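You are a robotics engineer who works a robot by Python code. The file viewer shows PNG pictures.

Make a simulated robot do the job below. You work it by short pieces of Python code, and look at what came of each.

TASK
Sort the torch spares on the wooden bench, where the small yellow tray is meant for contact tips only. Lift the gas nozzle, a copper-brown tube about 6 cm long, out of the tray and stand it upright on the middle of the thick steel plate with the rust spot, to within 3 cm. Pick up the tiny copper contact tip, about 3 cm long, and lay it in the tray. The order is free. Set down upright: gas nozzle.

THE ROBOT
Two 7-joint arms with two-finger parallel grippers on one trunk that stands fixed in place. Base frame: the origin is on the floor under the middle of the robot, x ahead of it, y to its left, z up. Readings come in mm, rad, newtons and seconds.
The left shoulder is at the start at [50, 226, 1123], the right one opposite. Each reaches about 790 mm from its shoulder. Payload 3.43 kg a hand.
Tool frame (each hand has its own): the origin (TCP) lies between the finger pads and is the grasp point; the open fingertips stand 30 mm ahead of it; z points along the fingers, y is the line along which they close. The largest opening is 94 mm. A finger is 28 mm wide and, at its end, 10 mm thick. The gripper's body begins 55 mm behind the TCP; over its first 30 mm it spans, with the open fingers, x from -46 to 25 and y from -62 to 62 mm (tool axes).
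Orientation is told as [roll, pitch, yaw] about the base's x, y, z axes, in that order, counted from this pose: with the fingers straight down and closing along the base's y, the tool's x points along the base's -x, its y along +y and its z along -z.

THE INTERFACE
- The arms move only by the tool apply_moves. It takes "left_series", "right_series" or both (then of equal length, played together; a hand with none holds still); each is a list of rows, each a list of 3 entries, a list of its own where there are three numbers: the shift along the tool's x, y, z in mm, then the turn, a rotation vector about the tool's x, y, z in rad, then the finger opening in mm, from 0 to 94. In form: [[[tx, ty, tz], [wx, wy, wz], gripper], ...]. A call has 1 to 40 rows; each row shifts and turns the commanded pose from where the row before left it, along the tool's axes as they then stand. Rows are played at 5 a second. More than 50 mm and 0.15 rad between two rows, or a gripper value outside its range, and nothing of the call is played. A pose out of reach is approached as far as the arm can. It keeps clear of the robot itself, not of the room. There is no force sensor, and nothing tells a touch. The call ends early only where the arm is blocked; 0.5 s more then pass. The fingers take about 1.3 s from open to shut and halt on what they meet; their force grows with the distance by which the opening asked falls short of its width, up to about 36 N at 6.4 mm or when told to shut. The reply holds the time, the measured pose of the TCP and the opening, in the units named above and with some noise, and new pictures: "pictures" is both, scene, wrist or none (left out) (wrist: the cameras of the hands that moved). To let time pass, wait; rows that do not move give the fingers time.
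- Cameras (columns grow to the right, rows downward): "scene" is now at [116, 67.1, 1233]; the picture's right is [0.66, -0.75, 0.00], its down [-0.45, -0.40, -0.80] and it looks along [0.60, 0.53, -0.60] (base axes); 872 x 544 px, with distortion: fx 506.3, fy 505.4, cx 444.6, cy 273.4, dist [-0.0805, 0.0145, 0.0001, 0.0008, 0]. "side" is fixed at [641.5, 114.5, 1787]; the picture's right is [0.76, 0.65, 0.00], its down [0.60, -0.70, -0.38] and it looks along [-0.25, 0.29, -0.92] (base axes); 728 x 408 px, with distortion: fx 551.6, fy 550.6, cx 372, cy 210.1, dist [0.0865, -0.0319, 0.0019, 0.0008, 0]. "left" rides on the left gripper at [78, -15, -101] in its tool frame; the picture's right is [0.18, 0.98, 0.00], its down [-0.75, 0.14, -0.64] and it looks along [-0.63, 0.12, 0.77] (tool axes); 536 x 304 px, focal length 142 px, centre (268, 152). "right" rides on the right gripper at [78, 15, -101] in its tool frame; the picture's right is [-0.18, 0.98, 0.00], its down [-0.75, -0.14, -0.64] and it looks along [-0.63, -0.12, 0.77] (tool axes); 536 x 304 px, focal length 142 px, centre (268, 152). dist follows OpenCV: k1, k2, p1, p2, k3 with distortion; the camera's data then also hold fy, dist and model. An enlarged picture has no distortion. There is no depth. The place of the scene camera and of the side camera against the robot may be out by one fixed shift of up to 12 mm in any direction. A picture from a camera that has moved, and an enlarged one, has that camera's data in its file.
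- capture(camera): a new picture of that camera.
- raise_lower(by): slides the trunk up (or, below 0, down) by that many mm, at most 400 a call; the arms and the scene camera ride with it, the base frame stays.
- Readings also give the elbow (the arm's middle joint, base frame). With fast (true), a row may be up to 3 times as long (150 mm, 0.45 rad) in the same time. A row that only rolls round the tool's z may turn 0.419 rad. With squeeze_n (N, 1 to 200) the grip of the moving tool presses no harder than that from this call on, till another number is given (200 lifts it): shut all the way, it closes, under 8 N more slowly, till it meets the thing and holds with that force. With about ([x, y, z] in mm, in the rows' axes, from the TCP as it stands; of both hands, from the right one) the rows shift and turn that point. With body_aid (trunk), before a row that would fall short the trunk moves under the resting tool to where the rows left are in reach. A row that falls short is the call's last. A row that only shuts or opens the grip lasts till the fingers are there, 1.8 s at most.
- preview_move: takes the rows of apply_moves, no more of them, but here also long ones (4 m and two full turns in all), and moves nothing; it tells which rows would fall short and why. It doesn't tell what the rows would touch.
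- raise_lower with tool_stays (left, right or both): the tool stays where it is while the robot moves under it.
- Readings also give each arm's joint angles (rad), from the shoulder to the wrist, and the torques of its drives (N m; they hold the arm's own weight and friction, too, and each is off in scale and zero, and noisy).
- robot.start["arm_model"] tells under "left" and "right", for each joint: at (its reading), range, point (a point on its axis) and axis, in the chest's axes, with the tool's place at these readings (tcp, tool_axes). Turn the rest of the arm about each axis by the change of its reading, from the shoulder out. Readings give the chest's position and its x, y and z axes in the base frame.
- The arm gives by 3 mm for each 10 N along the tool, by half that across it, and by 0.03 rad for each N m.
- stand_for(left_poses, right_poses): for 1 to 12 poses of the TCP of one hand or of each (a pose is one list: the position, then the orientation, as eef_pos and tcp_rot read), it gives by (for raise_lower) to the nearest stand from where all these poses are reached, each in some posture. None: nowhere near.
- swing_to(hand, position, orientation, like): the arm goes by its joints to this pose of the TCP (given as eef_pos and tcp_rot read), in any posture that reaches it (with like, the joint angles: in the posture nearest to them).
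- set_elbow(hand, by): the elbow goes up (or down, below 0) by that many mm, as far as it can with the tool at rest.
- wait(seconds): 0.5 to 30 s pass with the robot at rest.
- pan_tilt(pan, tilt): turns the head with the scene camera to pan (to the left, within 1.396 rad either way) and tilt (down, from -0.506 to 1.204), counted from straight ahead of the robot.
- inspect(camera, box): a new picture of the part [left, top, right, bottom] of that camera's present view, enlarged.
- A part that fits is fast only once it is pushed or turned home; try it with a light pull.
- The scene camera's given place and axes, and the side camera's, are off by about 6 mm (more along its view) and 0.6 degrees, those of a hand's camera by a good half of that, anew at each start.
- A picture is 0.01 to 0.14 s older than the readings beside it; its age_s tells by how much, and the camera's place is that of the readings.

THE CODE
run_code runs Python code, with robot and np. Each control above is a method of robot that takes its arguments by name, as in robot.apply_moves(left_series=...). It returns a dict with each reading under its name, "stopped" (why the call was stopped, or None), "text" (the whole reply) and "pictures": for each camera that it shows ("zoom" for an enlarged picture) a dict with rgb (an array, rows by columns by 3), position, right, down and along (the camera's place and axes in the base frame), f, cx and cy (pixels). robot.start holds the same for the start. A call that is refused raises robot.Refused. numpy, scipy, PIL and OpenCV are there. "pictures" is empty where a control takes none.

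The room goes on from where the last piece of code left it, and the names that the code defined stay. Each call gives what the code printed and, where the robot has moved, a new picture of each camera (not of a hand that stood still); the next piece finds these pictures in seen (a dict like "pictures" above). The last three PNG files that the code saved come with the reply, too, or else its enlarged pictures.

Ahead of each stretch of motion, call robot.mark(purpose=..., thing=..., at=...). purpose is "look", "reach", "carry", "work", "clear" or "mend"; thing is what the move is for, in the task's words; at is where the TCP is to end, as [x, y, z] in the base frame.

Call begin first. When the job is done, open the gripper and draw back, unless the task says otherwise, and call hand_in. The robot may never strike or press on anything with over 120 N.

Request:
begin()

```text
The code runs in /workdir/runs/start0.
clock: 0.0
left_eef_pos: [320.0, 473.9, 1190.0]
left_tcp_rot: [0.0, 0.0, -0.001]
left_opening: 94.0
left_joint angles: [0.154, 2.063, 0.229, 1.587, 2.096, -1.918, 0.127]
left_joint torques: [5.39, 10.66, 4.61, -0.87, -0.07, 0.14, -0.04]
left_elbow: [48.2, 492.0, 1268.8]
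right_eef_pos: [409.1, 21.0, 1172.5]
right_tcp_rot: [0.003, 0.001, 0.0]
right_opening: 93.8
right_joint angles: [2.037, 0.117, -1.389, 1.316, -1.161, 1.894, -1.831]
right_joint torques: [12.62, 3.07, 5.26, -1.69, 0.1, 0.03, -0.13]
right_elbow: [319.9, -240.2, 1259.1]
trunk travel left (down, up): [-150.0, 117.0]
chest position: [0.1, -0.2, 1123.0]
chest axes: [[1.0, 0.0, 0.0], [0.0, 1.0, 0.0], [0.0, 0.0, 1.0]]
head pan, tilt: [0.724, 0.642]
at 0 s; pictures: scene, right, left, side
```

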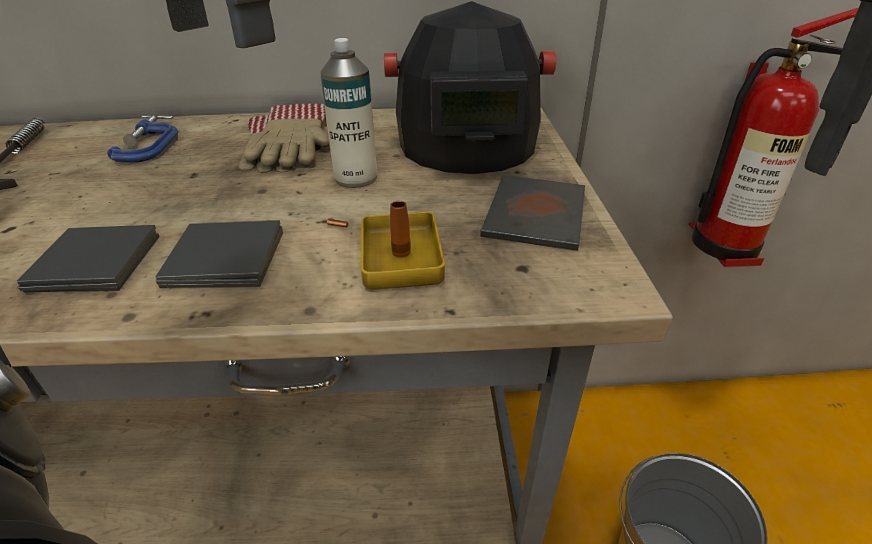

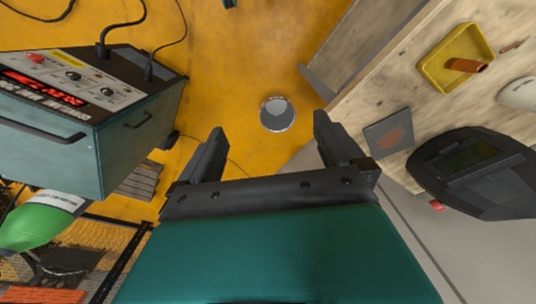

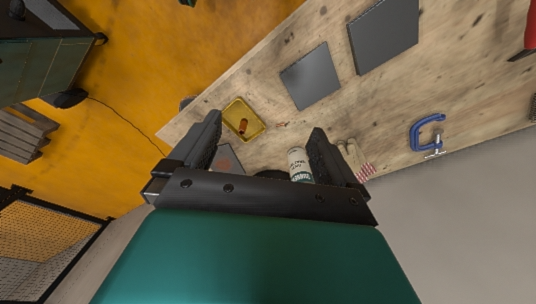

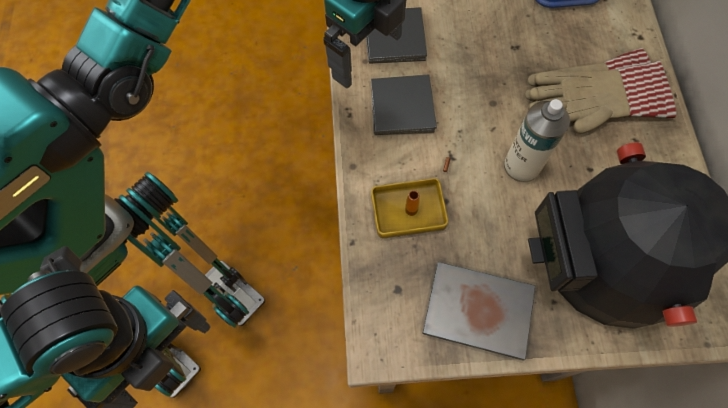

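```python
import pprint
print(robot.start.keys())
for k,v in robot.start['pictures'].items():
    print(k,{a:(b if a!='rgb' else b.shape) for a,b in v.items()})
pprint.pprint(robot.start['arm_model'])
z1=robot.inspect(camera='scene',box=[300,170,480,300])
z2=robot.inspect(camera='side',box=[350,130,490,250])
print(z1.keys(), z1['text'])
print({a:(b if a!='rgb' else b.shape) for a,b in z1['pictures']['zoom'].items()})
print({a:(b if a!='rgb' else b.shape) for a,b in z2['pictures']['zoom'].items()})
```

```text
dict_keys(['stopped', 'text', 'clock', 'left_eef_pos', 'left_tcp_rot', 'left_opening', 'left_joint angles', 'left_joint torques', 'left_elbow', 'right_eef_pos', 'right_tcp_rot', 'right_opening', 'right_joint angles', 'right_joint torques', 'right_elbow', 'trunk travel left (down, up)', 'chest position', 'chest axes', 'head pan, tilt', 'pictures', 'arm_model'])
scene {'position': array([ 116. ,   67.1, 1233. ]), 'right': array([ 0.6622, -0.7493,  0.    ]), 'down': array([-0.4483, -0.3963, -0.8012]), 'along': array([ 0.6004,  0.5306, -0.5984]), 'f': 506.3, 'cx': 444.6, 'cy': 273.4, 'fy': 505.4, 'dist': array([-0.0805,  0.0145,  0.0001,  0.0008,  0.    ]), 'model': 'radial', 'age_s': 0.031, 'rgb': (544, 872, 3)}
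right {'position': array([ 332.6,   34.3, 1274.4]), 'right': array([0.1836, 0.983 , 0.0028]), 'down': array([ 0.7535, -0.1426,  0.6419]), 'along': array([ 0.6313, -0.1157, -0.7668]), 'f': 141.8, 'cx': 268.0, 'cy': 152.0, 'age_s': 0.026, 'rgb': (304, 536, 3)}
left {'position': array([ 242.7,  457.2, 1291.8]), 'right': array([-1.833e-01,  9.831e-01, -5.000e-04]), 'down': array([0.753 , 0.1406, 0.6428]), 'along': array([ 0.632 ,  0.1175, -0.766 ]), 'f': 141.8, 'cx': 268.0, 'cy': 152.0, 'age_s': 0.029, 'rgb': (304, 536, 3)}
side {'position': array([ 641.5,  114.5, 1787. ]), 'right': array([0.7618, 0.6478, 0.    ]), 'down': array([ 0.5981, -0.7034, -0.3841]), 'along': array([-0.2488,  0.2926, -0.9233]), 'f': 551.6, 'cx': 372.0, 'cy': 210.1, 'fy': 550.6, 'dist': array([ 0.0865, -0.0319,  0.0019,  0.0008,  0.    ]), 'model': 'radial', 'age_s': 0.074, 'rgb': (408, 728, 3)}
{'left': {'at': [0.15324, 2.0635, 0.22934, 1.58581, 2.09666, -1.91742, 0.12758],
          'axis': [[0.0, -1.0, 0.0],
                   [0.9883, 0.0, 0.1527],
                   [0.0722, -0.881, -0.4675],
                   [0.3557, 0.4607, -0.8132],
                   [-0.9328, 0.1207, -0.3396],
                   [-0.1281, -0.9918, -0.0006],
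                   [0.0, -0.0006, 1.0]],
          'point': [[50.0, 161.2, 0.0],
                    [50.0, 225.6, 0.0],
                    [43.4, 305.9, 42.6],
                    [46.7, 491.1, 149.0],
                    [133.3, 497.4, 190.4],
                    [319.8, 473.2, 258.3],
                    [319.8, 473.3, 203.3]],
          'range': [[-1.15192, 2.96706],
                    [-0.40143, 2.56563],
                    [-2.56563, 2.56563],
                    [0.03491, 2.51327],
                    [-2.86234, 2.86234],
                    [-2.00713, 2.00713],
                    [-3.00197, 3.00197]],
          'slides': [False, False, False, False, False, False, False],
          'tcp': [319.8, 473.3, 68.3],
          'tool_axes': [[-1.0, 0.0009, 0.0],
                        [0.0009, 1.0, 0.0006],
                        [0.0, 0.0006, -1.0]]},
 'right': {'at': [2.03593,
                  0.11711,
                  -1.38928,
                  1.3165,
                  -1.16134,
                  1.89333,
                  -1.8312],
           'axis': [[0.0, -1.0, 0.0],
                    [0.4486, 0.0, -0.8938],
                    [0.8876, -0.1168, 0.4455],
                    [-0.46, -0.1792, 0.8696],
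                    [0.2443, 0.9161, 0.318],
                    [-0.9662, 0.2577, -0.0002],
                    [0.0004, 0.0009, -1.0]],
           'point': [[50.0, -161.2, 0.0],
                     [50.0, -225.6, 0.0],
                     [130.9, -236.3, 40.6],
                     [320.1, -241.6, 139.6],
                     [360.2, -162.6, 177.1],
                     [409.0, 20.6, 240.6],
                     [409.0, 20.6, 185.6]],
           'range': [[-1.15192, 2.96706],
                     [-0.40143, 2.56563],
                     [-2.56563, 2.56563],
                     [0.03491, 2.51327],
                     [-2.86234, 2.86234],
                     [-2.00713, 2.00713],
                     [-3.00197, 3.00197]],
           'slides': [False, False, False, False, False, False, False],
           'tcp': [409.1, 20.8, 50.6],
           'tool_axes': [[-1.0, 0.0003, -0.0004],
                         [0.0003, 1.0, 0.0009],
                         [0.0004, 0.0009, -1.0]]}}
dict_keys(['stopped', 'text', '4.14 times; it has an f, cx and cy of its own', 'pictures']) 4.14 times; it has an f, cx and cy of its own
{'position': array([ 116. ,   67.1, 1233. ]), 'right': array([ 0.6622, -0.7493,  0.    ]), 'down': array([-0.4483, -0.3963, -0.8012]), 'along': array([ 0.6004,  0.5306, -0.5984]), 'f': 2097.8, 'cx': 665.0, 'cy': 433.6, 'age_s': 0.031, 'rgb': (545, 872, 3)}
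{'position': array([ 641.5,  114.5, 1787. ]), 'right': array([0.7618, 0.6478, 0.    ]), 'down': array([ 0.5981, -0.7034, -0.3841]), 'along': array([-0.2488,  0.2926, -0.9233]), 'f': 1876.5, 'cx': 201.6, 'cy': 272.7, 'age_s': 0.074, 'rgb': (409, 728, 3)}
at 0 s; pictures: 002_zoom.png, 003_zoom.png
```

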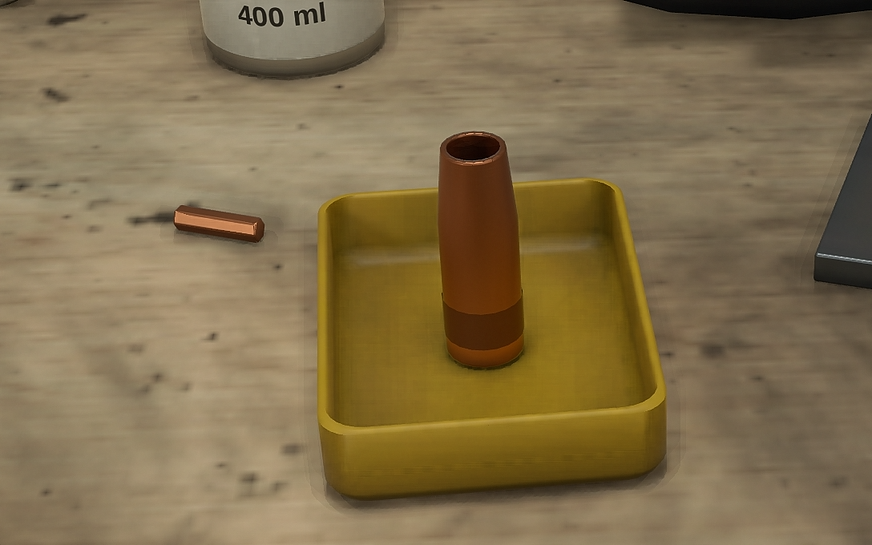

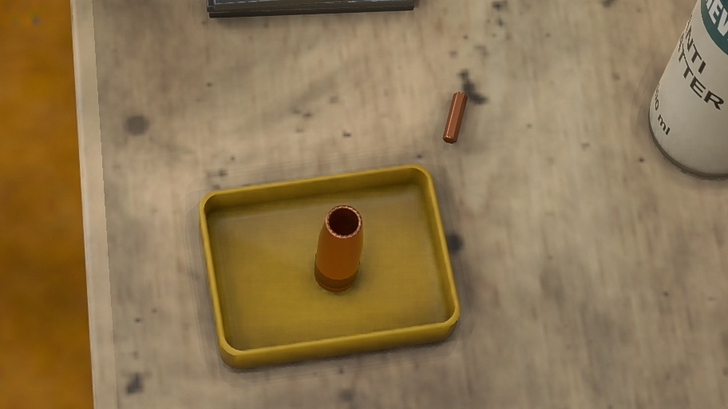

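```python
Z={'s1':z1['pictures']['zoom'],'d1':z2['pictures']['zoom']}
Z['s2']=robot.inspect(camera='scene',box=[460,160,620,260])['pictures']['zoom']
Z['d2']=robot.inspect(camera='side',box=[390,250,590,390])['pictures']['zoom']
Z['r1']=robot.inspect(camera='right',box=[400,10,536,110])['pictures']['zoom']
```

```text
at 0 s; pictures: 004_zoom.png, 005_zoom.png, 006_zoom.png
```

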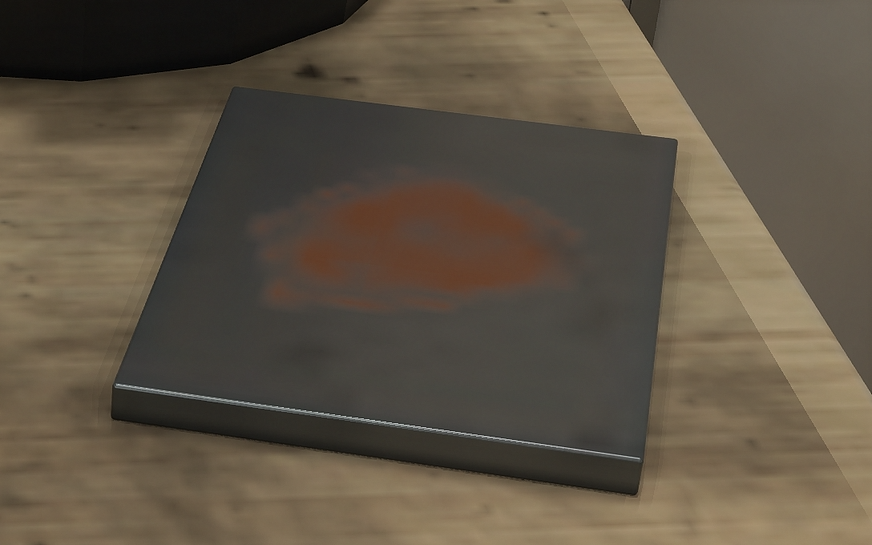

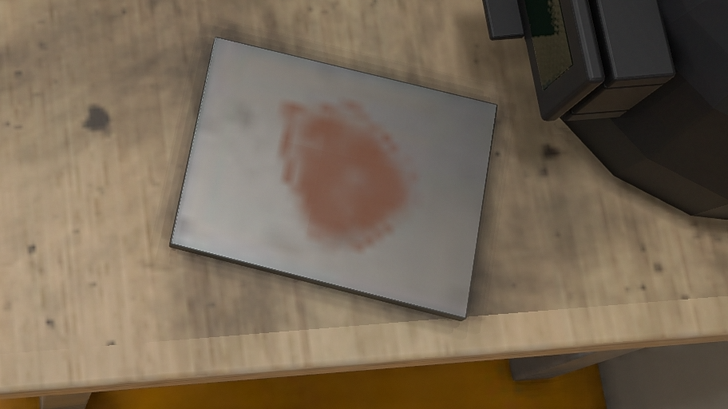

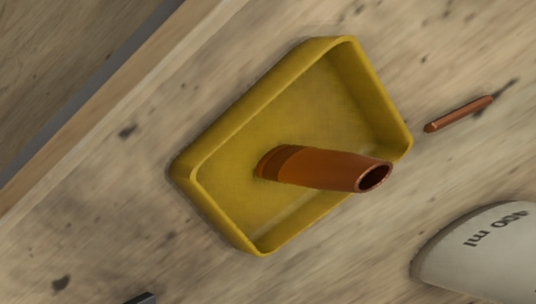

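```python
Z['l1']=robot.inspect(camera='left',box=[210,85,310,145])['pictures']['zoom']
Z['s3']=robot.inspect(camera='scene',box=[300,195,420,260])['pictures']['zoom']
Z['d3']=robot.inspect(camera='side',box=[390,145,490,215])['pictures']['zoom']
```

```text
at 0 s; pictures: 007_zoom.png, 008_zoom.png, 009_zoom.png
```

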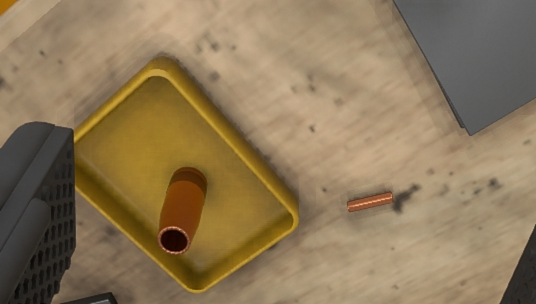

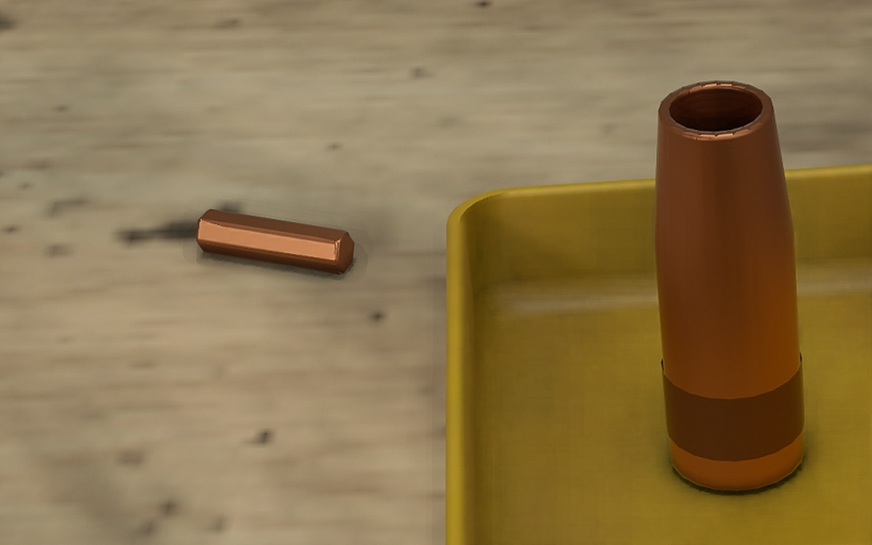

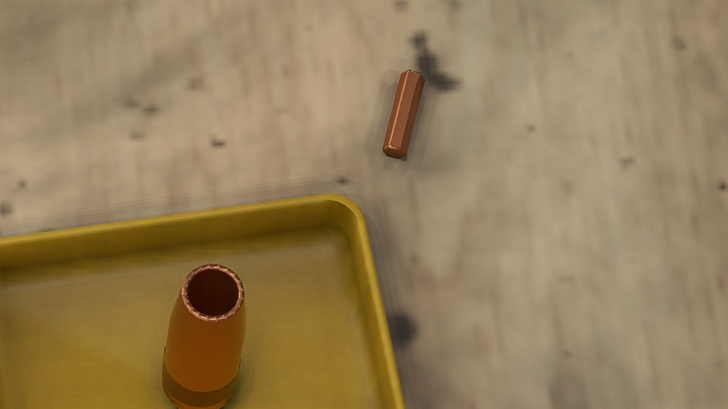

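```python
np.set_printoptions(precision=1,suppress=True,linewidth=150)
def ray(c,u,v):
    d=c['along']+c['right']*(u-c['cx'])/c['f']+c['down']*(v-c['cy'])/c.get('fy',c['f'])
    return np.array(c['position'],float),d/np.linalg.norm(d)
def tri(obs):
    A=np.zeros((3,3));b=np.zeros(3);rs=[]
    for c,u,v in obs:
        c=Z[c] if isinstance(c,str) else c
        o,d=ray(c,u,v);P=np.eye(3)-np.outer(d,d);A+=P;b+=P@o;rs.append((o,P))
    x=np.linalg.solve(A,b)
    return x,[round(float(np.linalg.norm(P@(x-o))),1) for o,P in rs]
def onz(c,u,v,z):
    c=Z[c] if isinstance(c,str) else c
    o,d=ray(c,u,v);return o+d*(z-o[2])/d[2]
def proj(c,p):
    c=Z[c] if isinstance(c,str) else c
    q=np.array(p)-c['position'];w=q@c['along']
    return np.array([c['cx']+c['f']*(q@c['right'])/w,c['cy']+c['f']*(q@c['down'])/w])
noz=[('s3',716,109),('d3',212.5,292),('r1',374.5,177),('l1',174.5,240)]
tipA=[('s3',202,231),('d3',412,75),('r1',491,100),('l1',392,198.5)]
tipB=[('s3',348,252),('d3',394.5,152),('r1',427,128.5),('l1',348,206)]
for n,o in (('noz',noz),('tipA',tipA),('tipB',tipB)):
    print(n,'all',*tri(o));print('  fixed',*tri(o[:2]));print('  hands',*tri(o[2:]))
pl=[[('s2',234,87),('d2',497,104)],[('s2',677,139),('d2',466,317)],[('s2',641,459),('d2',170,243)],[('s2',115,384),('d2',216,38)]]
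for o in pl: print('plate',*tri(o))
```

```text
noz all [455.6 431.3 964.4] [6.0, 7.8, 3.3, 6.9]
  fixed [454.8 439.5 957.3] [3.2, 3.2]
  hands [456.5 425.  967.9] [0.7, 0.7]
tipA all [442.6 553.9 900.5] [6.7, 7.9, 2.8, 7.8]
  fixed [441.1 564.2 892. ] [3.1, 3.1]
  hands [443.  545.4 907.1] [0.6, 0.6]
tipB all [454.5 528.9 899.1] [5.2, 8.9, 2.9, 7.5]
  fixed [453.6 538.6 892.4] [3.5, 3.5]
  hands [454.9 521.2 903.2] [0.6, 0.6]
plate [693.1 463.6 899.9] [3.1, 3.1]
plate [745.7 355.4 900.2] [3.3, 3.3]
plate [601.  284.3 899.7] [3.0, 3.0]
plate [549.3 392.6 898.9] [3.0, 3.0]
at 0 s; pictures: none, as the robot has not moved
```

```python
Z['sf']=robot.inspect(camera='scene',box=[150,0,300,90])['pictures']['zoom']
Z['df']=robot.inspect(camera='side',box=[290,0,450,100])['pictures']['zoom']
Z['lf']=robot.inspect(camera='left',box=[130,90,390,236])['pictures']['zoom']
from scipy.spatial.transform import Rotation as Rot
R0=np.diag([-1.,1,-1])
def Rof(rpy): return Rot.from_euler('xyz',rpy).as_matrix()@R0
st=robot.start
pL=np.array(st['left_eef_pos']);RL=Rof(st['left_tcp_rot'])
for c in ('sf','df','lf'):
    print(c)
    for q in ([14,47,30],[-14,47,30],[14,57,30],[-14,57,30],[14,-47,30],[-14,-47,30],[14,-57,30],[-14,-57,30]):
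        print('  ',q,proj(c,pL+RL@np.array(q)))
```

```text
sf
   [14, 47, 30] [205.3 140.7]
   [-14, 47, 30] [385.  115.8]
   [14, 57, 30] [174.3 132.6]
   [-14, 57, 30] [352.9 108.3]
   [14, -47, 30] [543.1 229.3]
   [-14, -47, 30] [731.7 196.8]
   [14, -57, 30] [584.8 240.3]
   [-14, -57, 30] [774.3 206.8]
df
   [14, 47, 30] [394.8 145. ]
   [-14, 47, 30] [457.9 188. ]
   [14, 57, 30] [413.6 127.2]
   [-14, 57, 30] [476.7 169.9]
   [14, -47, 30] [210.7 319.1]
   [-14, -47, 30] [274.5 365.4]
   [14, -57, 30] [190.4 338.4]
   [-14, -57, 30] [254.1 385. ]
lf
   [14, 47, 30] [385.1  74. ]
   [-14, 47, 30] [365.3 117. ]
   [14, 57, 30] [403.5  77.2]
   [-14, 57, 30] [381.9 119.6]
   [14, -47, 30] [196.6  41.3]
   [-14, -47, 30] [196.9  91.1]
   [14, -57, 30] [174.7  37.5]
   [-14, -57, 30] [177.5  88.1]
at 0 s; pictures: 010_zoom.png, 011_zoom.png, 012_zoom.png
```

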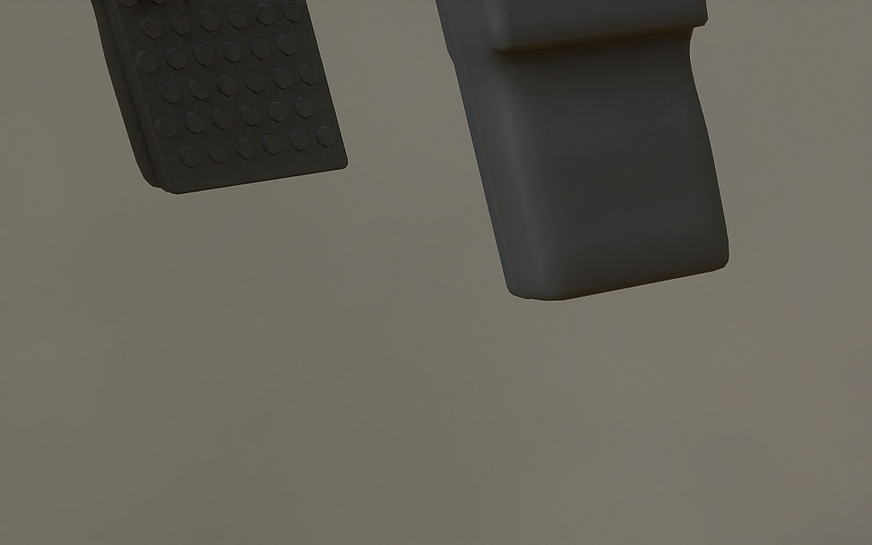

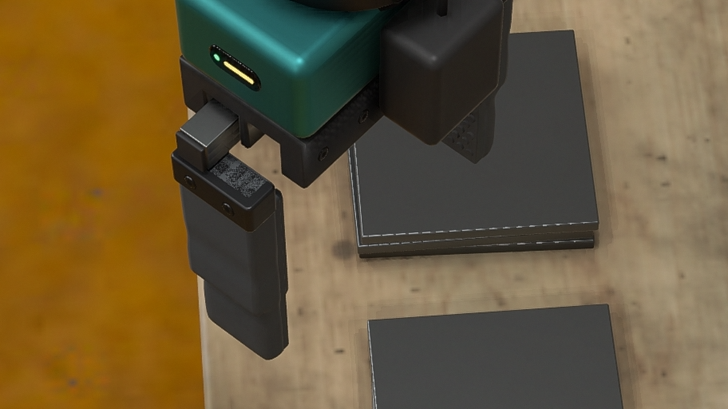

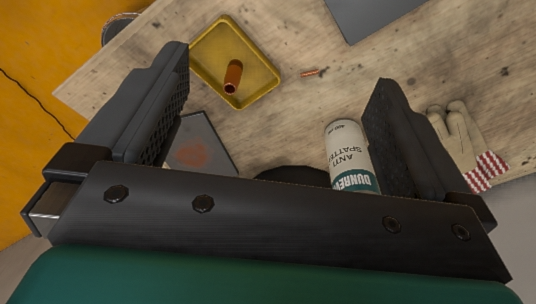

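```python
Z['lfa']=robot.inspect(camera='left',box=[180,100,269,151])['pictures']['zoom']
Z['lfb']=robot.inspect(camera='left',box=[280,118,369,169])['pictures']['zoom']
for c in ('lfa','lfb'):
    print(c,Z[c]['f'])
    for q in ([14,47,30],[-14,47,30],[14,57,30],[14,47,0],[14,-47,30],[-14,-47,30],[14,-57,30],[14,-47,0]):
        print('  ',q,proj(c,pL+RL@np.array(q)))
from PIL import Image
import cv2
def save(name,rgb,s=2,gamma=1.0):
    im=(255*(rgb/255.)**gamma).astype(np.uint8)
    Image.fromarray(cv2.resize(im,None,fx=s,fy=s,interpolation=cv2.INTER_CUBIC)).save(name)
save('a.png',Z['lfa']['rgb'],2,0.6);save('b.png',Z['lfb']['rgb'],2,0.6)
```

```text
lfa 845.4
   [14, 47, 30] [818.2 150.2]
   [-14, 47, 30] [761.  274.5]
   [14, 57, 30] [871.4 159.5]
   [14, 47, 0] [871.4 250.9]
   [14, -47, 30] [273.1  55.5]
   [-14, -47, 30] [274.  199.5]
   [14, -57, 30] [209.9  44.6]
   [14, -47, 0] [222.  146.9]
lfb 845.4
   [14, 47, 30] [222.1  42.9]
   [-14, 47, 30] [164.9 167.2]
   [14, 57, 30] [275.3  52.2]
   [14, 47, 0] [275.3 143.6]
   [14, -47, 30] [-323.   -51.8]
   [-14, -47, 30] [-322.1   92.2]
   [14, -57, 30] [-386.2  -62.7]
   [14, -47, 0] [-374.1   39.6]
at 0 s; pictures: a.png, b.png
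```

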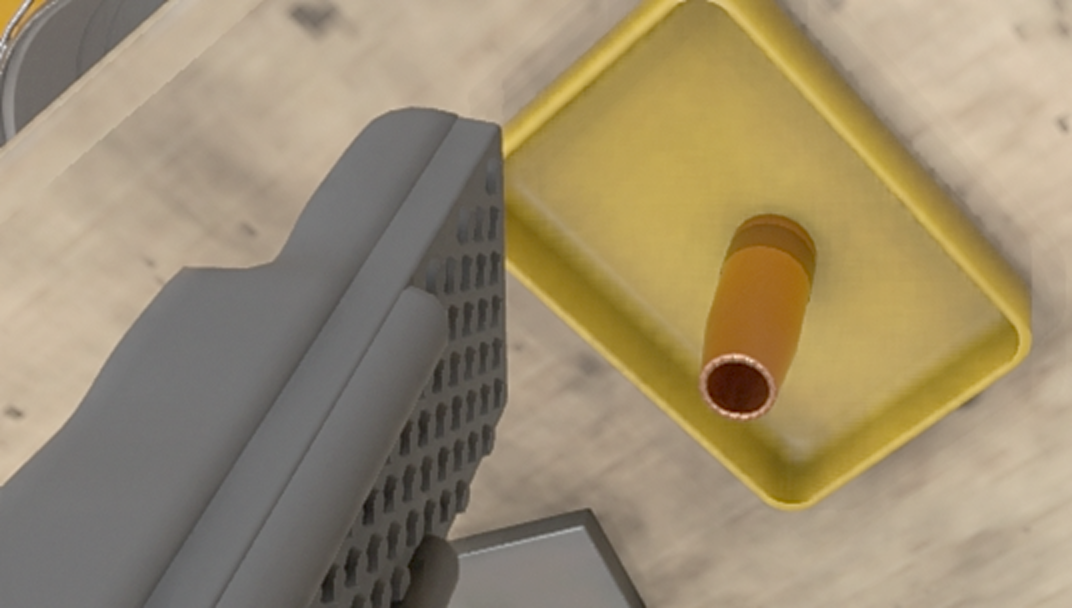

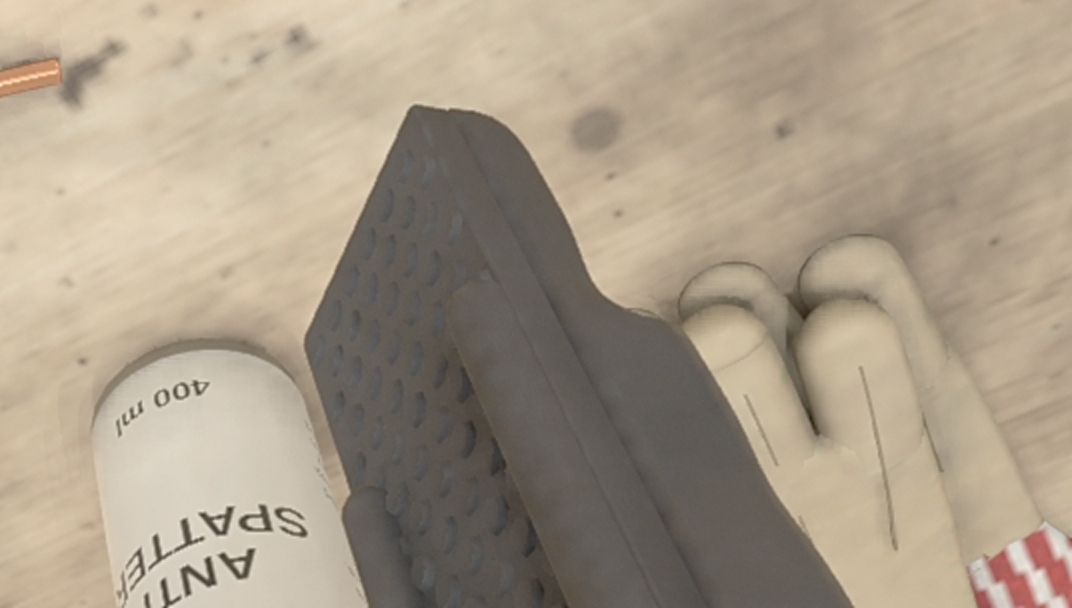

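```python
from scipy.optimize import least_squares
# which physical camera each picture belongs to, and hand pose for hand pictures
camof={k:{'s':'scene','d':'side','l':'left','r':'right'}[k[0]] for k in Z}
HP={k:(pL,RL) for k in Z if k[0]=='l'}
pR=np.array(st['right_eef_pos']);RR=Rof(st['right_tcp_rot'])
PTS={'noz':noz+[('lfa',369,193)],'tipA':tipA,'tipB':tipB,
 'p0':pl[0],'p1':pl[1],'p2':pl[2],'p3':pl[3]+[('lfa',293.5,263.5),('r1',150,293)][:1],
 'st1':[('d1',137,125),('r1',127,131)][:0]+[('s3',377,315),('d3',342,180)],
 'st2':[('s3',262,437),('d3',217,142),('l1',311,128)],
}
FING=[('lfa',(250.5,62),(1,-47,30)),('lfa',(253.5,201),(-1,-47,30)),('lfb',(206.5,52),(1,47,30)),('lfb',(152,171),(-1,47,30)),
      ('sf',(174,194),(1,47,30)),('sf',(348,168),(-1,47,30))]
FPOSE={k:(pL,RL) for k in ('lfa','lfb','sf','df')}
cams=['scene','side','left','right']
def corr(k,x):
    c=dict(Z[k]);i=cams.index(camof[k]);dp=x[6*i:6*i+3];dr=x[6*i+3:6*i+6]
    A=np.array([c['right'],c['down'],c['along']]).T
    A2=A@Rot.from_rotvec(dr).as_matrix()
    c['position']=c['position']+A@dp+(x[24:27] if i<2 else 0)
    c['right'],c['down'],c['along']=A2.T
    return c
def BA(verbose=True):
    names=list(PTS)
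    x0=np.r_[np.zeros(27),13.5,np.concatenate([tri(PTS[n])[0] for n in names])]
    sig=np.r_[[3,3,5],[.006]*3,[3,3,5],[.006]*3,[2,2,3],[.0035]*3,[2.2,2.2,3],[.004]*3,[6,6,6]]
    def res(x):
        C={k:corr(k,x) for k in Z}
        r=[x[:27]/sig,[(x[27]-13.7)/.5]]
        for j,n in enumerate(names):
            P=x[28+3*j:31+3*j]
            for k,u,v in PTS[n]:
                c=C[k];dist=np.linalg.norm(P-c['position'])
                r.append((proj(c,P)-[u,v])*dist/c['f']/0.6)
        for k,uv,q in FING:
            p,R=FPOSE[k];P=p+R@np.array([q[0]*x[27],q[1],q[2]]);c=C[k];dist=np.linalg.norm(P-c['position'])
            r.append((proj(c,P)-uv)*dist/c['f']/(0.4 if k[0]=='l' else 1.0))
        return np.concatenate(r)
    s=least_squares(res,x0,x_scale=np.r_[sig,1,np.ones(3*len(names))])
    cov=np.linalg.inv(s.jac.T@s.jac);sd=np.sqrt(np.diag(cov))
    X={n:s.x[28+3*j:31+3*j] for j,n in enumerate(names)}
    if verbose:
        print('cost',s.cost,len(s.fun)-len(s.x))
        for i,c in enumerate(cams): print(c,s.x[6*i:6*i+3],np.round(np.degrees(s.x[6*i+3:6*i+6]),2).tolist())
        print('shift',s.x[24:28])
        for j,n in enumerate(names): print(n,X[n],sd[28+3*j:31+3*j])
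    return s.x,X,s
xc,X,s=BA()
print(s.fun[28:])
```

```text
cost 16.60347356281596 39
scene [ 1.  -1.9 -0.7] [0.13, -0.1, 0.31]
side [-0.8  0.7  2.2] [-0.22, -0.41, -0.06]
left [ 3.  -1.3  1.4] [-0.08, 0.04, -0.08]
right [ 0.4 -1.4 -0.6] [0.03, 0.09, -0.04]
shift [ 3.8 -3.7  2.6 13.5]
noz [455.5 427.9 966.7] [1.2 0.8 1.6]
tipA [441.6 548.7 905.6] [1.4 1.3 2.2]
tipB [453.8 524.3 902.3] [1.4 1.2 2.2]
p0 [691.1 452.2 909.3] [2.7 1.5 2.6]
p1 [743.9 345.9 908.4] [3.  1.7 2.6]
p2 [600.9 275.6 907.7] [2.2 1.7 2.2]
p3 [549.3 382.6 907.6] [1.9 1.1 2.2]
st1 [446.7 508.2 900.7] [1.4 1.3 2.3]
st2 [409.4 493.1 900.9] [1.2 1.  2.2]
[-0.5 -0.2  0.3 -0.  -0.2 -0.4 -0.4  0.3  0.1  0.3  0.6 -2.1 -0.2 -1.1 -0.7 -0.5  0.6 -0.6  0.   2.3 -0.5  1.5  0.9  0.8  0.2  0.3 -0.1 -0.1 -0.
  0.1 -0.6 -0.3 -0.2  0.6  0.5  0.2  0.2 -0.5 -0.2  0.7  0.9 -0.8 -1.   0.2  0.1  0.   0.  -0.1  0.4 -0.2 -0.5  0.2  0.6 -0.   0.3  0.1  0.4  0.3
 -0.3 -0.6 -0.2 -0.2  0.  -0.3 -0.2 -0.4]
at 0 s; pictures: none, as the robot has not moved
```

```python
C={k:corr(k,xc) for k in Z}
def T(obs): return tri([(C[k],u,v) for k,u,v in obs])
print('tray rim corners')
for o in ([('s1',326,203),('d1',424,171),('l1',296,221)],[('s1',610,183),('d1',455,321),('l1',197,290)],[('s1',657,401),('d1',228,356)],[('s1',328,425),('d1',205,197),('l1',160,66)]):
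    print(*T(o))
# nozzle profile in s3
c=C['s3'];N=X['noz']
for z in (966,955,945,935,925,915,905,902):
    P=np.array([N[0],N[1],z]);print(z,proj(c,P),'mm/px',round(((P-c['position'])@c['along'])/c['f'],4))
print('plate centre',np.mean([X['p%d'%i] for i in range(4)],0))
def und(k,u,v):
    c=robot.start['pictures'][k];K=np.array([[c['f'],0,c['cx']],[0,c['fy'],c['cy']],[0,0,1]])
    return cv2.undistortPoints(np.array([[[u,v]]],float),K,c['dist'],P=K)[0,0]
Z['S']=robot.start['pictures']['scene'];camof['S']='scene';Z['D']=robot.start['pictures']['side'];camof['D']='side'
C={k:corr(k,xc) for k in Z}
def T2(a,b): return T([('S',*und('scene',*a)),('D',*und('side',*b))])
print('can top',*T2((341,41),(557,104)))
print('helmet top',*T2((473,3),(670,208)))
print('helmet knob L',*T2((391,64),(631,152)),'R',*T2((548,62),(680,315)))
print('visor tab',*T2((479,138),(532,251)))
print('visor top corners',*T2((431,76),(553,192)),*T2((528,76),(570,281)))
print('bench corner',*T2((672,317),(348,384)))
```

```text
tray rim corners
[457.8 493.6 922.9] [1.4, 1.0, 0.6]
[520.5 439.6 922. ] [1.1, 0.7, 1.1]
[446.8 353.4 922.8] [1.4, 1.4]
[383.  409.8 923.2] [0.8, 0.5, 1.1]
966 [714.2 112.1] mm/px 0.1531
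955 [718.4 174.8] mm/px 0.1549
945 [722.2 230.6] mm/px 0.1566
935 [726.  285.2] mm/px 0.1582
925 [729.6 338.7] mm/px 0.1599
915 [733.2 391.1] mm/px 0.1615
905 [736.7 442.4] mm/px 0.1631
902 [737.7 457.6] mm/px 0.1636
plate centre [646.3 364.1 908.2]
can top [ 552.2  622.9 1097.6] [0.4, 0.4]
helmet top [ 749.   562.4 1125.6] [0.5, 0.5]
helmet knob L [ 675.3  664.7 1038.4] [1.1, 1.1] R [ 849.4  491.  1037. ] [1.7, 1.7]
visor tab [653.3 469.9 973.1] [0.6, 0.6]
visor top corners [ 623.9  529.6 1052.6] [1.4, 1.4] [ 714.   435.3 1050.6] [2.7, 2.7]
bench corner [561.5 142.5 895.5] [0.3, 0.3]
at 0 s; pictures: none, as the robot has not moved
```

```python
from scipy.spatial.transform import Slerp
from scipy.interpolate import CubicSpline
def Rty(tilt,yaw): return Rot.from_euler('xyz',[0,-np.radians(tilt),np.radians(yaw)]).as_matrix()@R0
cmd={'p':pL.copy(),'R':RL.copy(),'g':94.}
def rows_of(poses,p=None,R=None):
    p=cmd['p'] if p is None else p;R=cmd['R'] if R is None else R
    out=[]
    for q,Q,g in poses:
        out.append([(R.T@(q-p)).tolist(),Rot.from_matrix(R.T@Q).as_rotvec().tolist(),float(g)]);p,R=np.array(q),Q
    return out
def ease(n):
    t=np.arange(1,n+1)/n;return 0.5-0.5*np.cos(np.pi*t)
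def bez(P,s):
    P=[np.array(p,float) for p in P]
    while len(P)>1:P=[(1-s)*a+s*b for a,b in zip(P[:-1],P[1:])]
    return P[0]
def path(ctrl,R1,g1,n,rs=(0,1),gs=(0,1),start=None):
    s0=start or cmd
    P=[s0['p']]+list(ctrl)
    ss=np.linspace(0,1,400);pts=np.array([bez(P,s) for s in ss]);L=np.r_[0,np.cumsum(np.linalg.norm(np.diff(pts,axis=0),axis=1))]
    sl=Slerp([0,1],Rot.from_matrix([s0['R'],R1]));out=[]
    for e in ease(n):
        q=np.array([np.interp(e*L[-1],L,pts[:,i]) for i in range(3)])
        a=np.clip((e-rs[0])/(rs[1]-rs[0]),0,1);b=np.clip((e-gs[0])/(gs[1]-gs[0]),0,1)
        out.append((q,sl(a).as_matrix(),s0['g']+(g1-s0['g'])*b))
    return out
def show(r):
    print(r['stopped'],'t',r['clock'],'pos',r['left_eef_pos'],'rot',r['left_tcp_rot'],'open',r['left_opening'])
    print(' joints',r['left_joint angles'],'torq',r['left_joint torques'],'elbow',r['left_elbow'],'chest',r['chest position'])
    print(' err',np.array(r['left_eef_pos'])-cmd['p'],np.round(Rot.from_matrix(Rof(r['left_tcp_rot'])@cmd['R'].T).as_rotvec(),4).tolist())
def go(poses,**kw):
    global last
    rows=rows_of(poses)
    r=robot.apply_moves(left_series=rows,**kw);last=r
    cmd.update(p=np.array(poses[-1][0]),R=poses[-1][1],g=poses[-1][2]);show(r);return r
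Rg=Rty(20,15);print(Rg.round(2).tolist())
N=X['noz']
G=np.array([N[0],N[1],938.])-Rg@np.array([2,0,18.])
PRE=G-70*Rg[:,2]
PC=np.array([646.3,364.1])
PL=G+np.r_[PC-N[:2],7]
tipc=(X['tipA']+X['tipB'])/2;d=X['tipB']-X['tipA'];yt=np.degrees(np.arctan2(d[1],d[0]));print(G,PRE,PL,tipc,yt)
Rt=Rty(0,yt)
plan=[(PRE,Rg,46),(G,Rg,46),(G+[0,0,50],Rg,20),(PL+[0,0,40],Rg,20),(PL,Rg,20),(PL-70*Rg[:,2],Rg,44),(np.r_[tipc[:2],1000],Rt,30),(np.r_[tipc[:2],931],Rt,30),(np.r_[tipc[:2],980],Rt,5),(np.array([452,424,980.]),Rt,5),(np.array([452,424,935.]),Rt,5)]
print(robot.preview_move(left_series=rows_of(plan))['text'])
p1=path([PRE-80*Rg[:,2],PRE],Rg,46,10,rs=(0,.9),gs=(0,.9))
for r_ in rows_of(p1): print(np.array(r_[0]),np.round(r_[1],3).tolist(),round(r_[2]))
```

```text
[[-0.91, -0.26, 0.33], [-0.24, 0.97, 0.09], [-0.34, 0.0, -0.94]]
[451.3 426.8 955.6] [ 428.2  420.6 1021.4] [642.2 363.  962.6] [447.7 536.5 904. ] -63.289927746560835
every row is in reach
[-3.1 -2.2  3.5] [-0.001, -0.009, -0.007] 93
[-8.7 -6.4 10.4] [-0.004, -0.027, -0.021] 89
[-12.7  -9.9  16.9] [-0.006, -0.043, -0.032] 83
[-14.3 -12.   22.7] [-0.007, -0.054, -0.04] 76
[-13.3 -12.5  27. ] [-0.008, -0.06, -0.045] 67
[-10.2 -10.9  29. ] [-0.008, -0.06, -0.045] 59
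[-6.1 -7.6 27.7] [-0.007, -0.054, -0.04] 52
[-2.5 -3.9 22.9] [-0.005, -0.041, -0.031] 46
[-0.4 -1.1 14.9] [0.0, 0.0, 0.0] 46
[-0.  -0.1  5.2] [0.0, 0.0, 0.0] 46
at 0 s; pictures: scene, side
```

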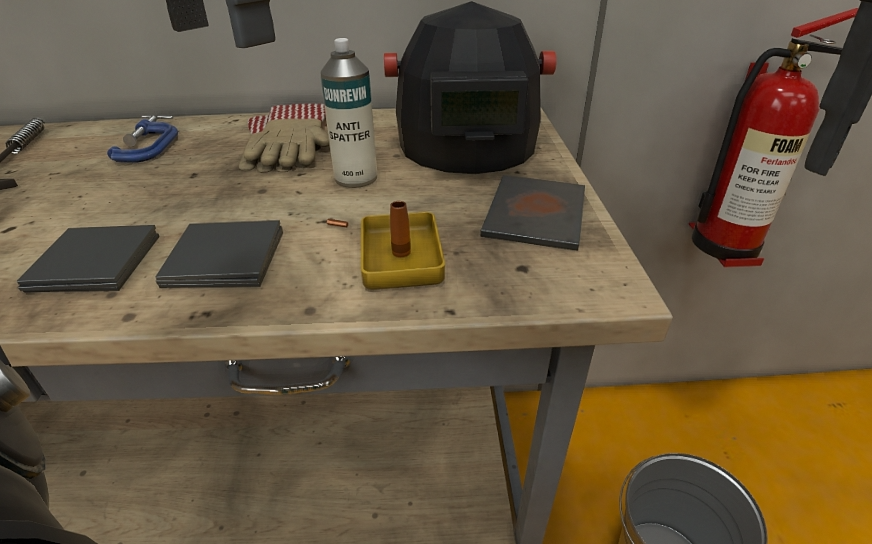

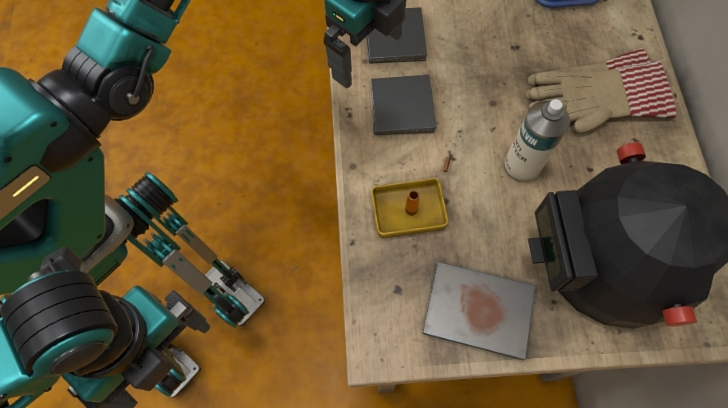

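```python
robot.mark(purpose='reach',thing='gas nozzle',at=G.round(1).tolist())
r=go(p1)
```

```text
None t 2.4 pos [428.6, 419.3, 1021.4] rot [-0.001, -0.351, 0.262] open 46.5
 joints [-0.162, 2.04, 0.11, 1.944, 1.744, -1.077, 0.74] torq [7.74, 8.86, 5.56, -1.18, -0.29, 0.49, -0.1] elbow [91.8, 496.7, 1255.3] chest [-0.6, 1.3, 1123.1]
 err [ 0.4 -1.3  0. ] [-0.0004, -0.0021, -0.0001]
at 2 s; pictures: scene, left, side
```

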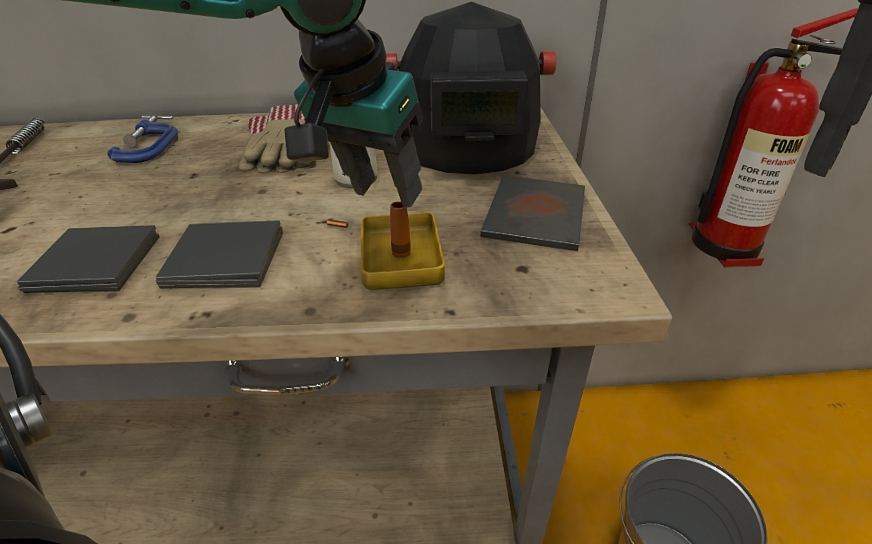

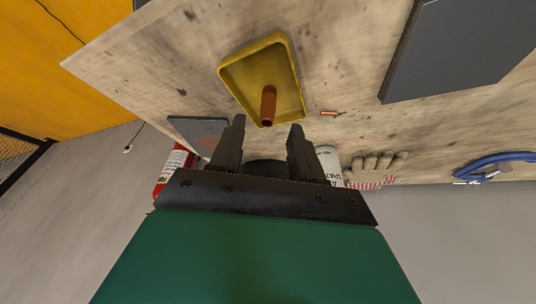

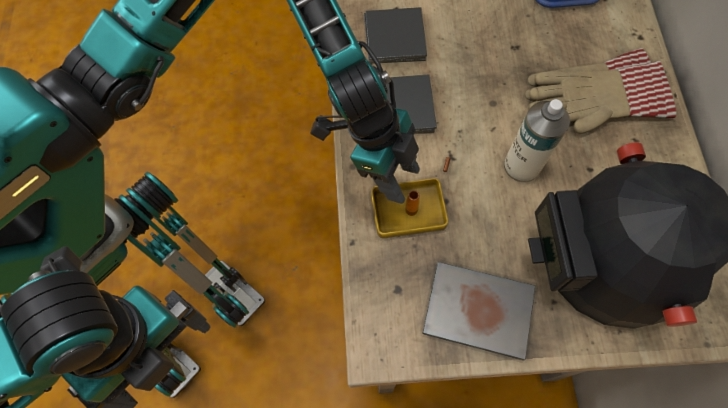

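```python
def zoom(name,cam,box):
    Z[name]=robot.inspect(camera=cam,box=box)['pictures']['zoom'];camof[name]=cam
    FPOSE[name]=(np.array(last['left_eef_pos']),Rof(last['left_tcp_rot']))
    return corr(name,xc)
c=zoom('l2','left',[224,80,313,131]);print('noz',proj(c,X['noz']),proj(c,[N[0],N[1],903]))
p,R=FPOSE['l2']
for q in ([13.5,23.2,30],[13.5,-23.2,30]):print(q,proj(c,p+R@np.array(q)))
c=zoom('l3','left',[290,80,379,131]);print('tip',proj(c,X['tipA']),proj(c,X['tipB']),proj(c,X['st1']),proj(c,X['st2']))
c=zoom('s4','scene',[320,140,465,230]);print(proj(c,X['noz']))
for q in ([13.5,23.2,30],[-13.5,23.2,30],[13.5,-23.2,30]):print(q,proj(c,p+R@np.array(q)))
save('a.png',Z['l2']['rgb'],2,0.7);save('b.png',Z['l3']['rgb'],2,0.8);save('c.png',Z['s4']['rgb'],1,0.6)
```

```text
noz [251.6 256.2] [270.1  62.2]
[13.5, 23.2, 30] [397.1 256.9]
[13.5, -23.2, 30] [124.3 209.3]
tip [282.  205.6] [182.4 194.5] [154.6 152.2] [213.8  17.8]
[472.2 395.1]
[13.5, 23.2, 30] [269.2 335.1]
[-13.5, 23.2, 30] [342.7 229.2]
[13.5, -23.2, 30] [497.6 390.8]
at 2 s; pictures: a.png, b.png, c.png
```

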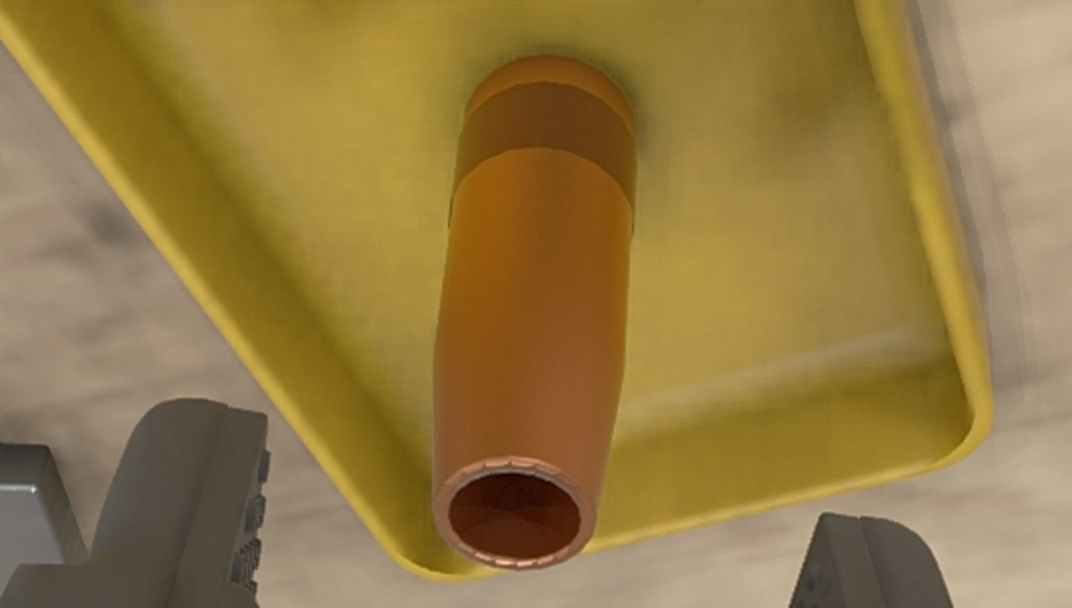

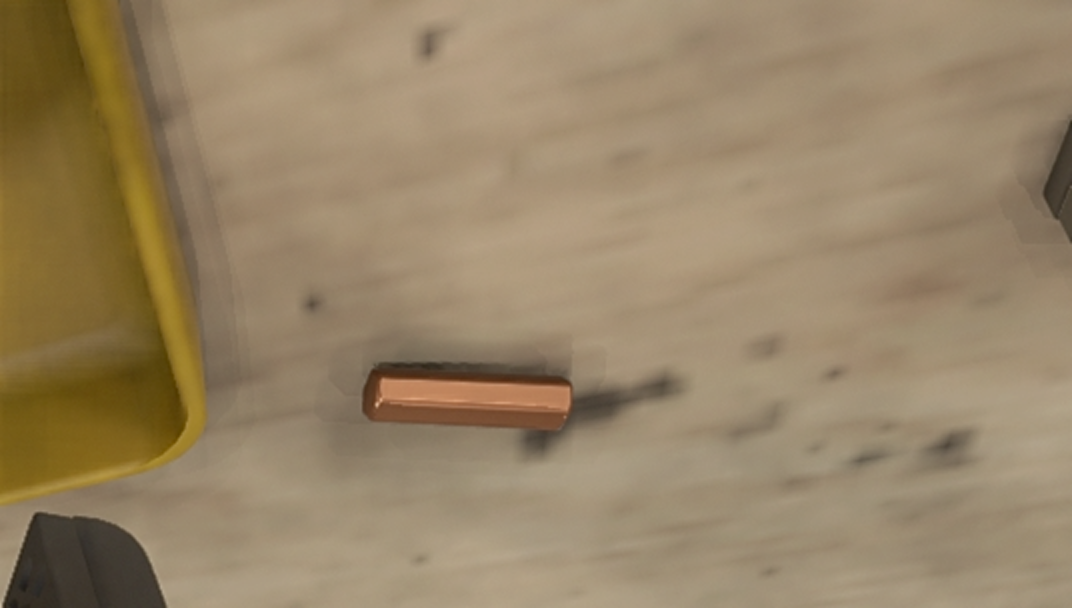

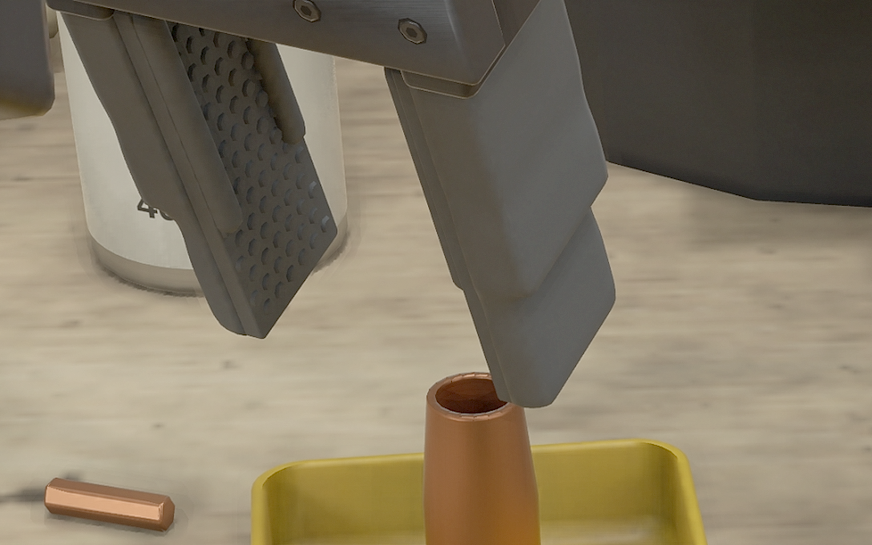

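```python
for k in ('lfa','l2','l3'):
    p,R=FPOSE[k];print(k,R.T@(Z[k]['position']-p),np.round(R.T@Z[k]['along'],4).tolist(),np.round(R.T@Z[k]['right'],4).tolist())
PTS['noz']+=[('l2',257.5,257)]
PTS['tipA']+=[('l3',284.5,202)];PTS['tipB']+=[('l3',184,197.5)]
PTS['st1']+=[('l3',156,151)];PTS['st2']+=[('l3',215,21.5)]
PTS['p3']+=[('l2',17.5,244.5)]
FING+=[('l2',(133.5,207),(1,-23.2,30)),('l2',(410,256),(1,23.2,30)),('s4',(263,339),(1,23.2,30)),('s4',(338,231),(-1,23.2,30))]
xc,X,s=BA();print(s.fun[28:])
```

```text
lfa [  77.3  -16.8 -101.8] [-0.6319, 0.1181, 0.766] [0.1843, 0.9829, 0.0005]
l2 [  77.5  -15.2 -101.2] [-0.6303, 0.1201, 0.767] [0.1859, 0.9826, -0.0012]
l3 [  77.5  -15.2 -101.2] [-0.6303, 0.1201, 0.767] [0.1859, 0.9826, -0.0012]
cost 38.45773480098344 59
scene [ 1.6 -2.  -0.6] [0.09, -0.21, 0.21]
side [-0.7  0.3  2.6] [-0.22, -0.4, -0.18]
left [ 1.7 -1.5  1.7] [-0.15, 0.3, -0.07]
right [ 0.6 -1.  -0.6] [-0.0, 0.1, -0.09]
shift [ 4.8 -3.7  2.9 13.6]
noz [455.9 428.6 966.4] [0.7 0.6 0.7]
tipA [441.8 549.5 905. ] [0.7 1.  1.1]
tipB [454.3 525.1 902. ] [0.7 0.9 1. ]
p0 [691.8 453.4 908.9] [1.6 1.2 1.5]
p1 [744.8 347.1 908.1] [1.9 1.1 1.6]
p2 [602.  276.4 907.6] [1.4 0.8 1.4]
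p3 [550.1 383.7 907.1] [1.1 0.6 1. ]
st1 [447.1 508.9 900. ] [0.8 1.  1.2]
st2 [410.1 493.7 900.7] [0.6 0.8 1.1]
[-0.8 -0.   0.  -0.1 -0.2 -0.2 -0.2  0.3  0.3  0.3 -0.6  0.   0.4 -1.8 -0.3 -1.1 -0.9 -1.   0.9 -1.1 -0.5  1.8  0.1  2.1 -0.5  1.5  1.2  1.2  0.2
  0.3 -0.1 -1.1 -0.2 -0.1 -0.   0.2 -0.6 -0.3 -0.2  0.6  0.4  0.2  0.2 -0.4 -0.6  0.8  1.3 -1.  -0.7  0.4 -0.8 -0.4  0.1  0.4 -0.2  0.   0.2  0.5
  0.5 -0.5 -0.3  0.3  0.5  0.3  0.2 -0.6  1.8 -0.6  1.6  0.4  1.7 -1.   1.3 -0.  -0.4 -0.3 -0.2 -0.4 -2.3  0.5 -3.7  0.   1.  -0.4  0.9 -0.2]
at 2 s; pictures: none, as the robot has not moved
```

```python
N=X['noz'];G=np.array([N[0],N[1],938.])-Rg@np.array([2,0,18.]);print(G)
robot.mark(purpose='reach',thing='gas nozzle',at=G.round(1).tolist())
r=go(path([G],Rg,46,6)+[(G,Rg,0)],squeeze_n=25)
c=zoom('l4','left',[200,90,334,166])
c=zoom('s5','scene',[320,170,480,300])
```

```text
[451.8 427.5 955.6]
None t 5.2 pos [451.1, 426.2, 955.8] rot [-0.001, -0.353, 0.262] open 21.4
 joints [-0.435, 2.051, 0.166, 1.878, 1.651, -0.895, 0.784] torq [9.11, 8.52, 4.78, -0.52, -0.24, 0.41, -0.02] elbow [125.3, 490.4, 1242.3] chest [-0.7, 1.3, 1123.1]
 err [-0.7 -1.3  0.2] [0.0001, -0.004, -0.0001]
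at 5 s; pictures: scene, left, side, 023_zoom.png, 024_zoom.png
```

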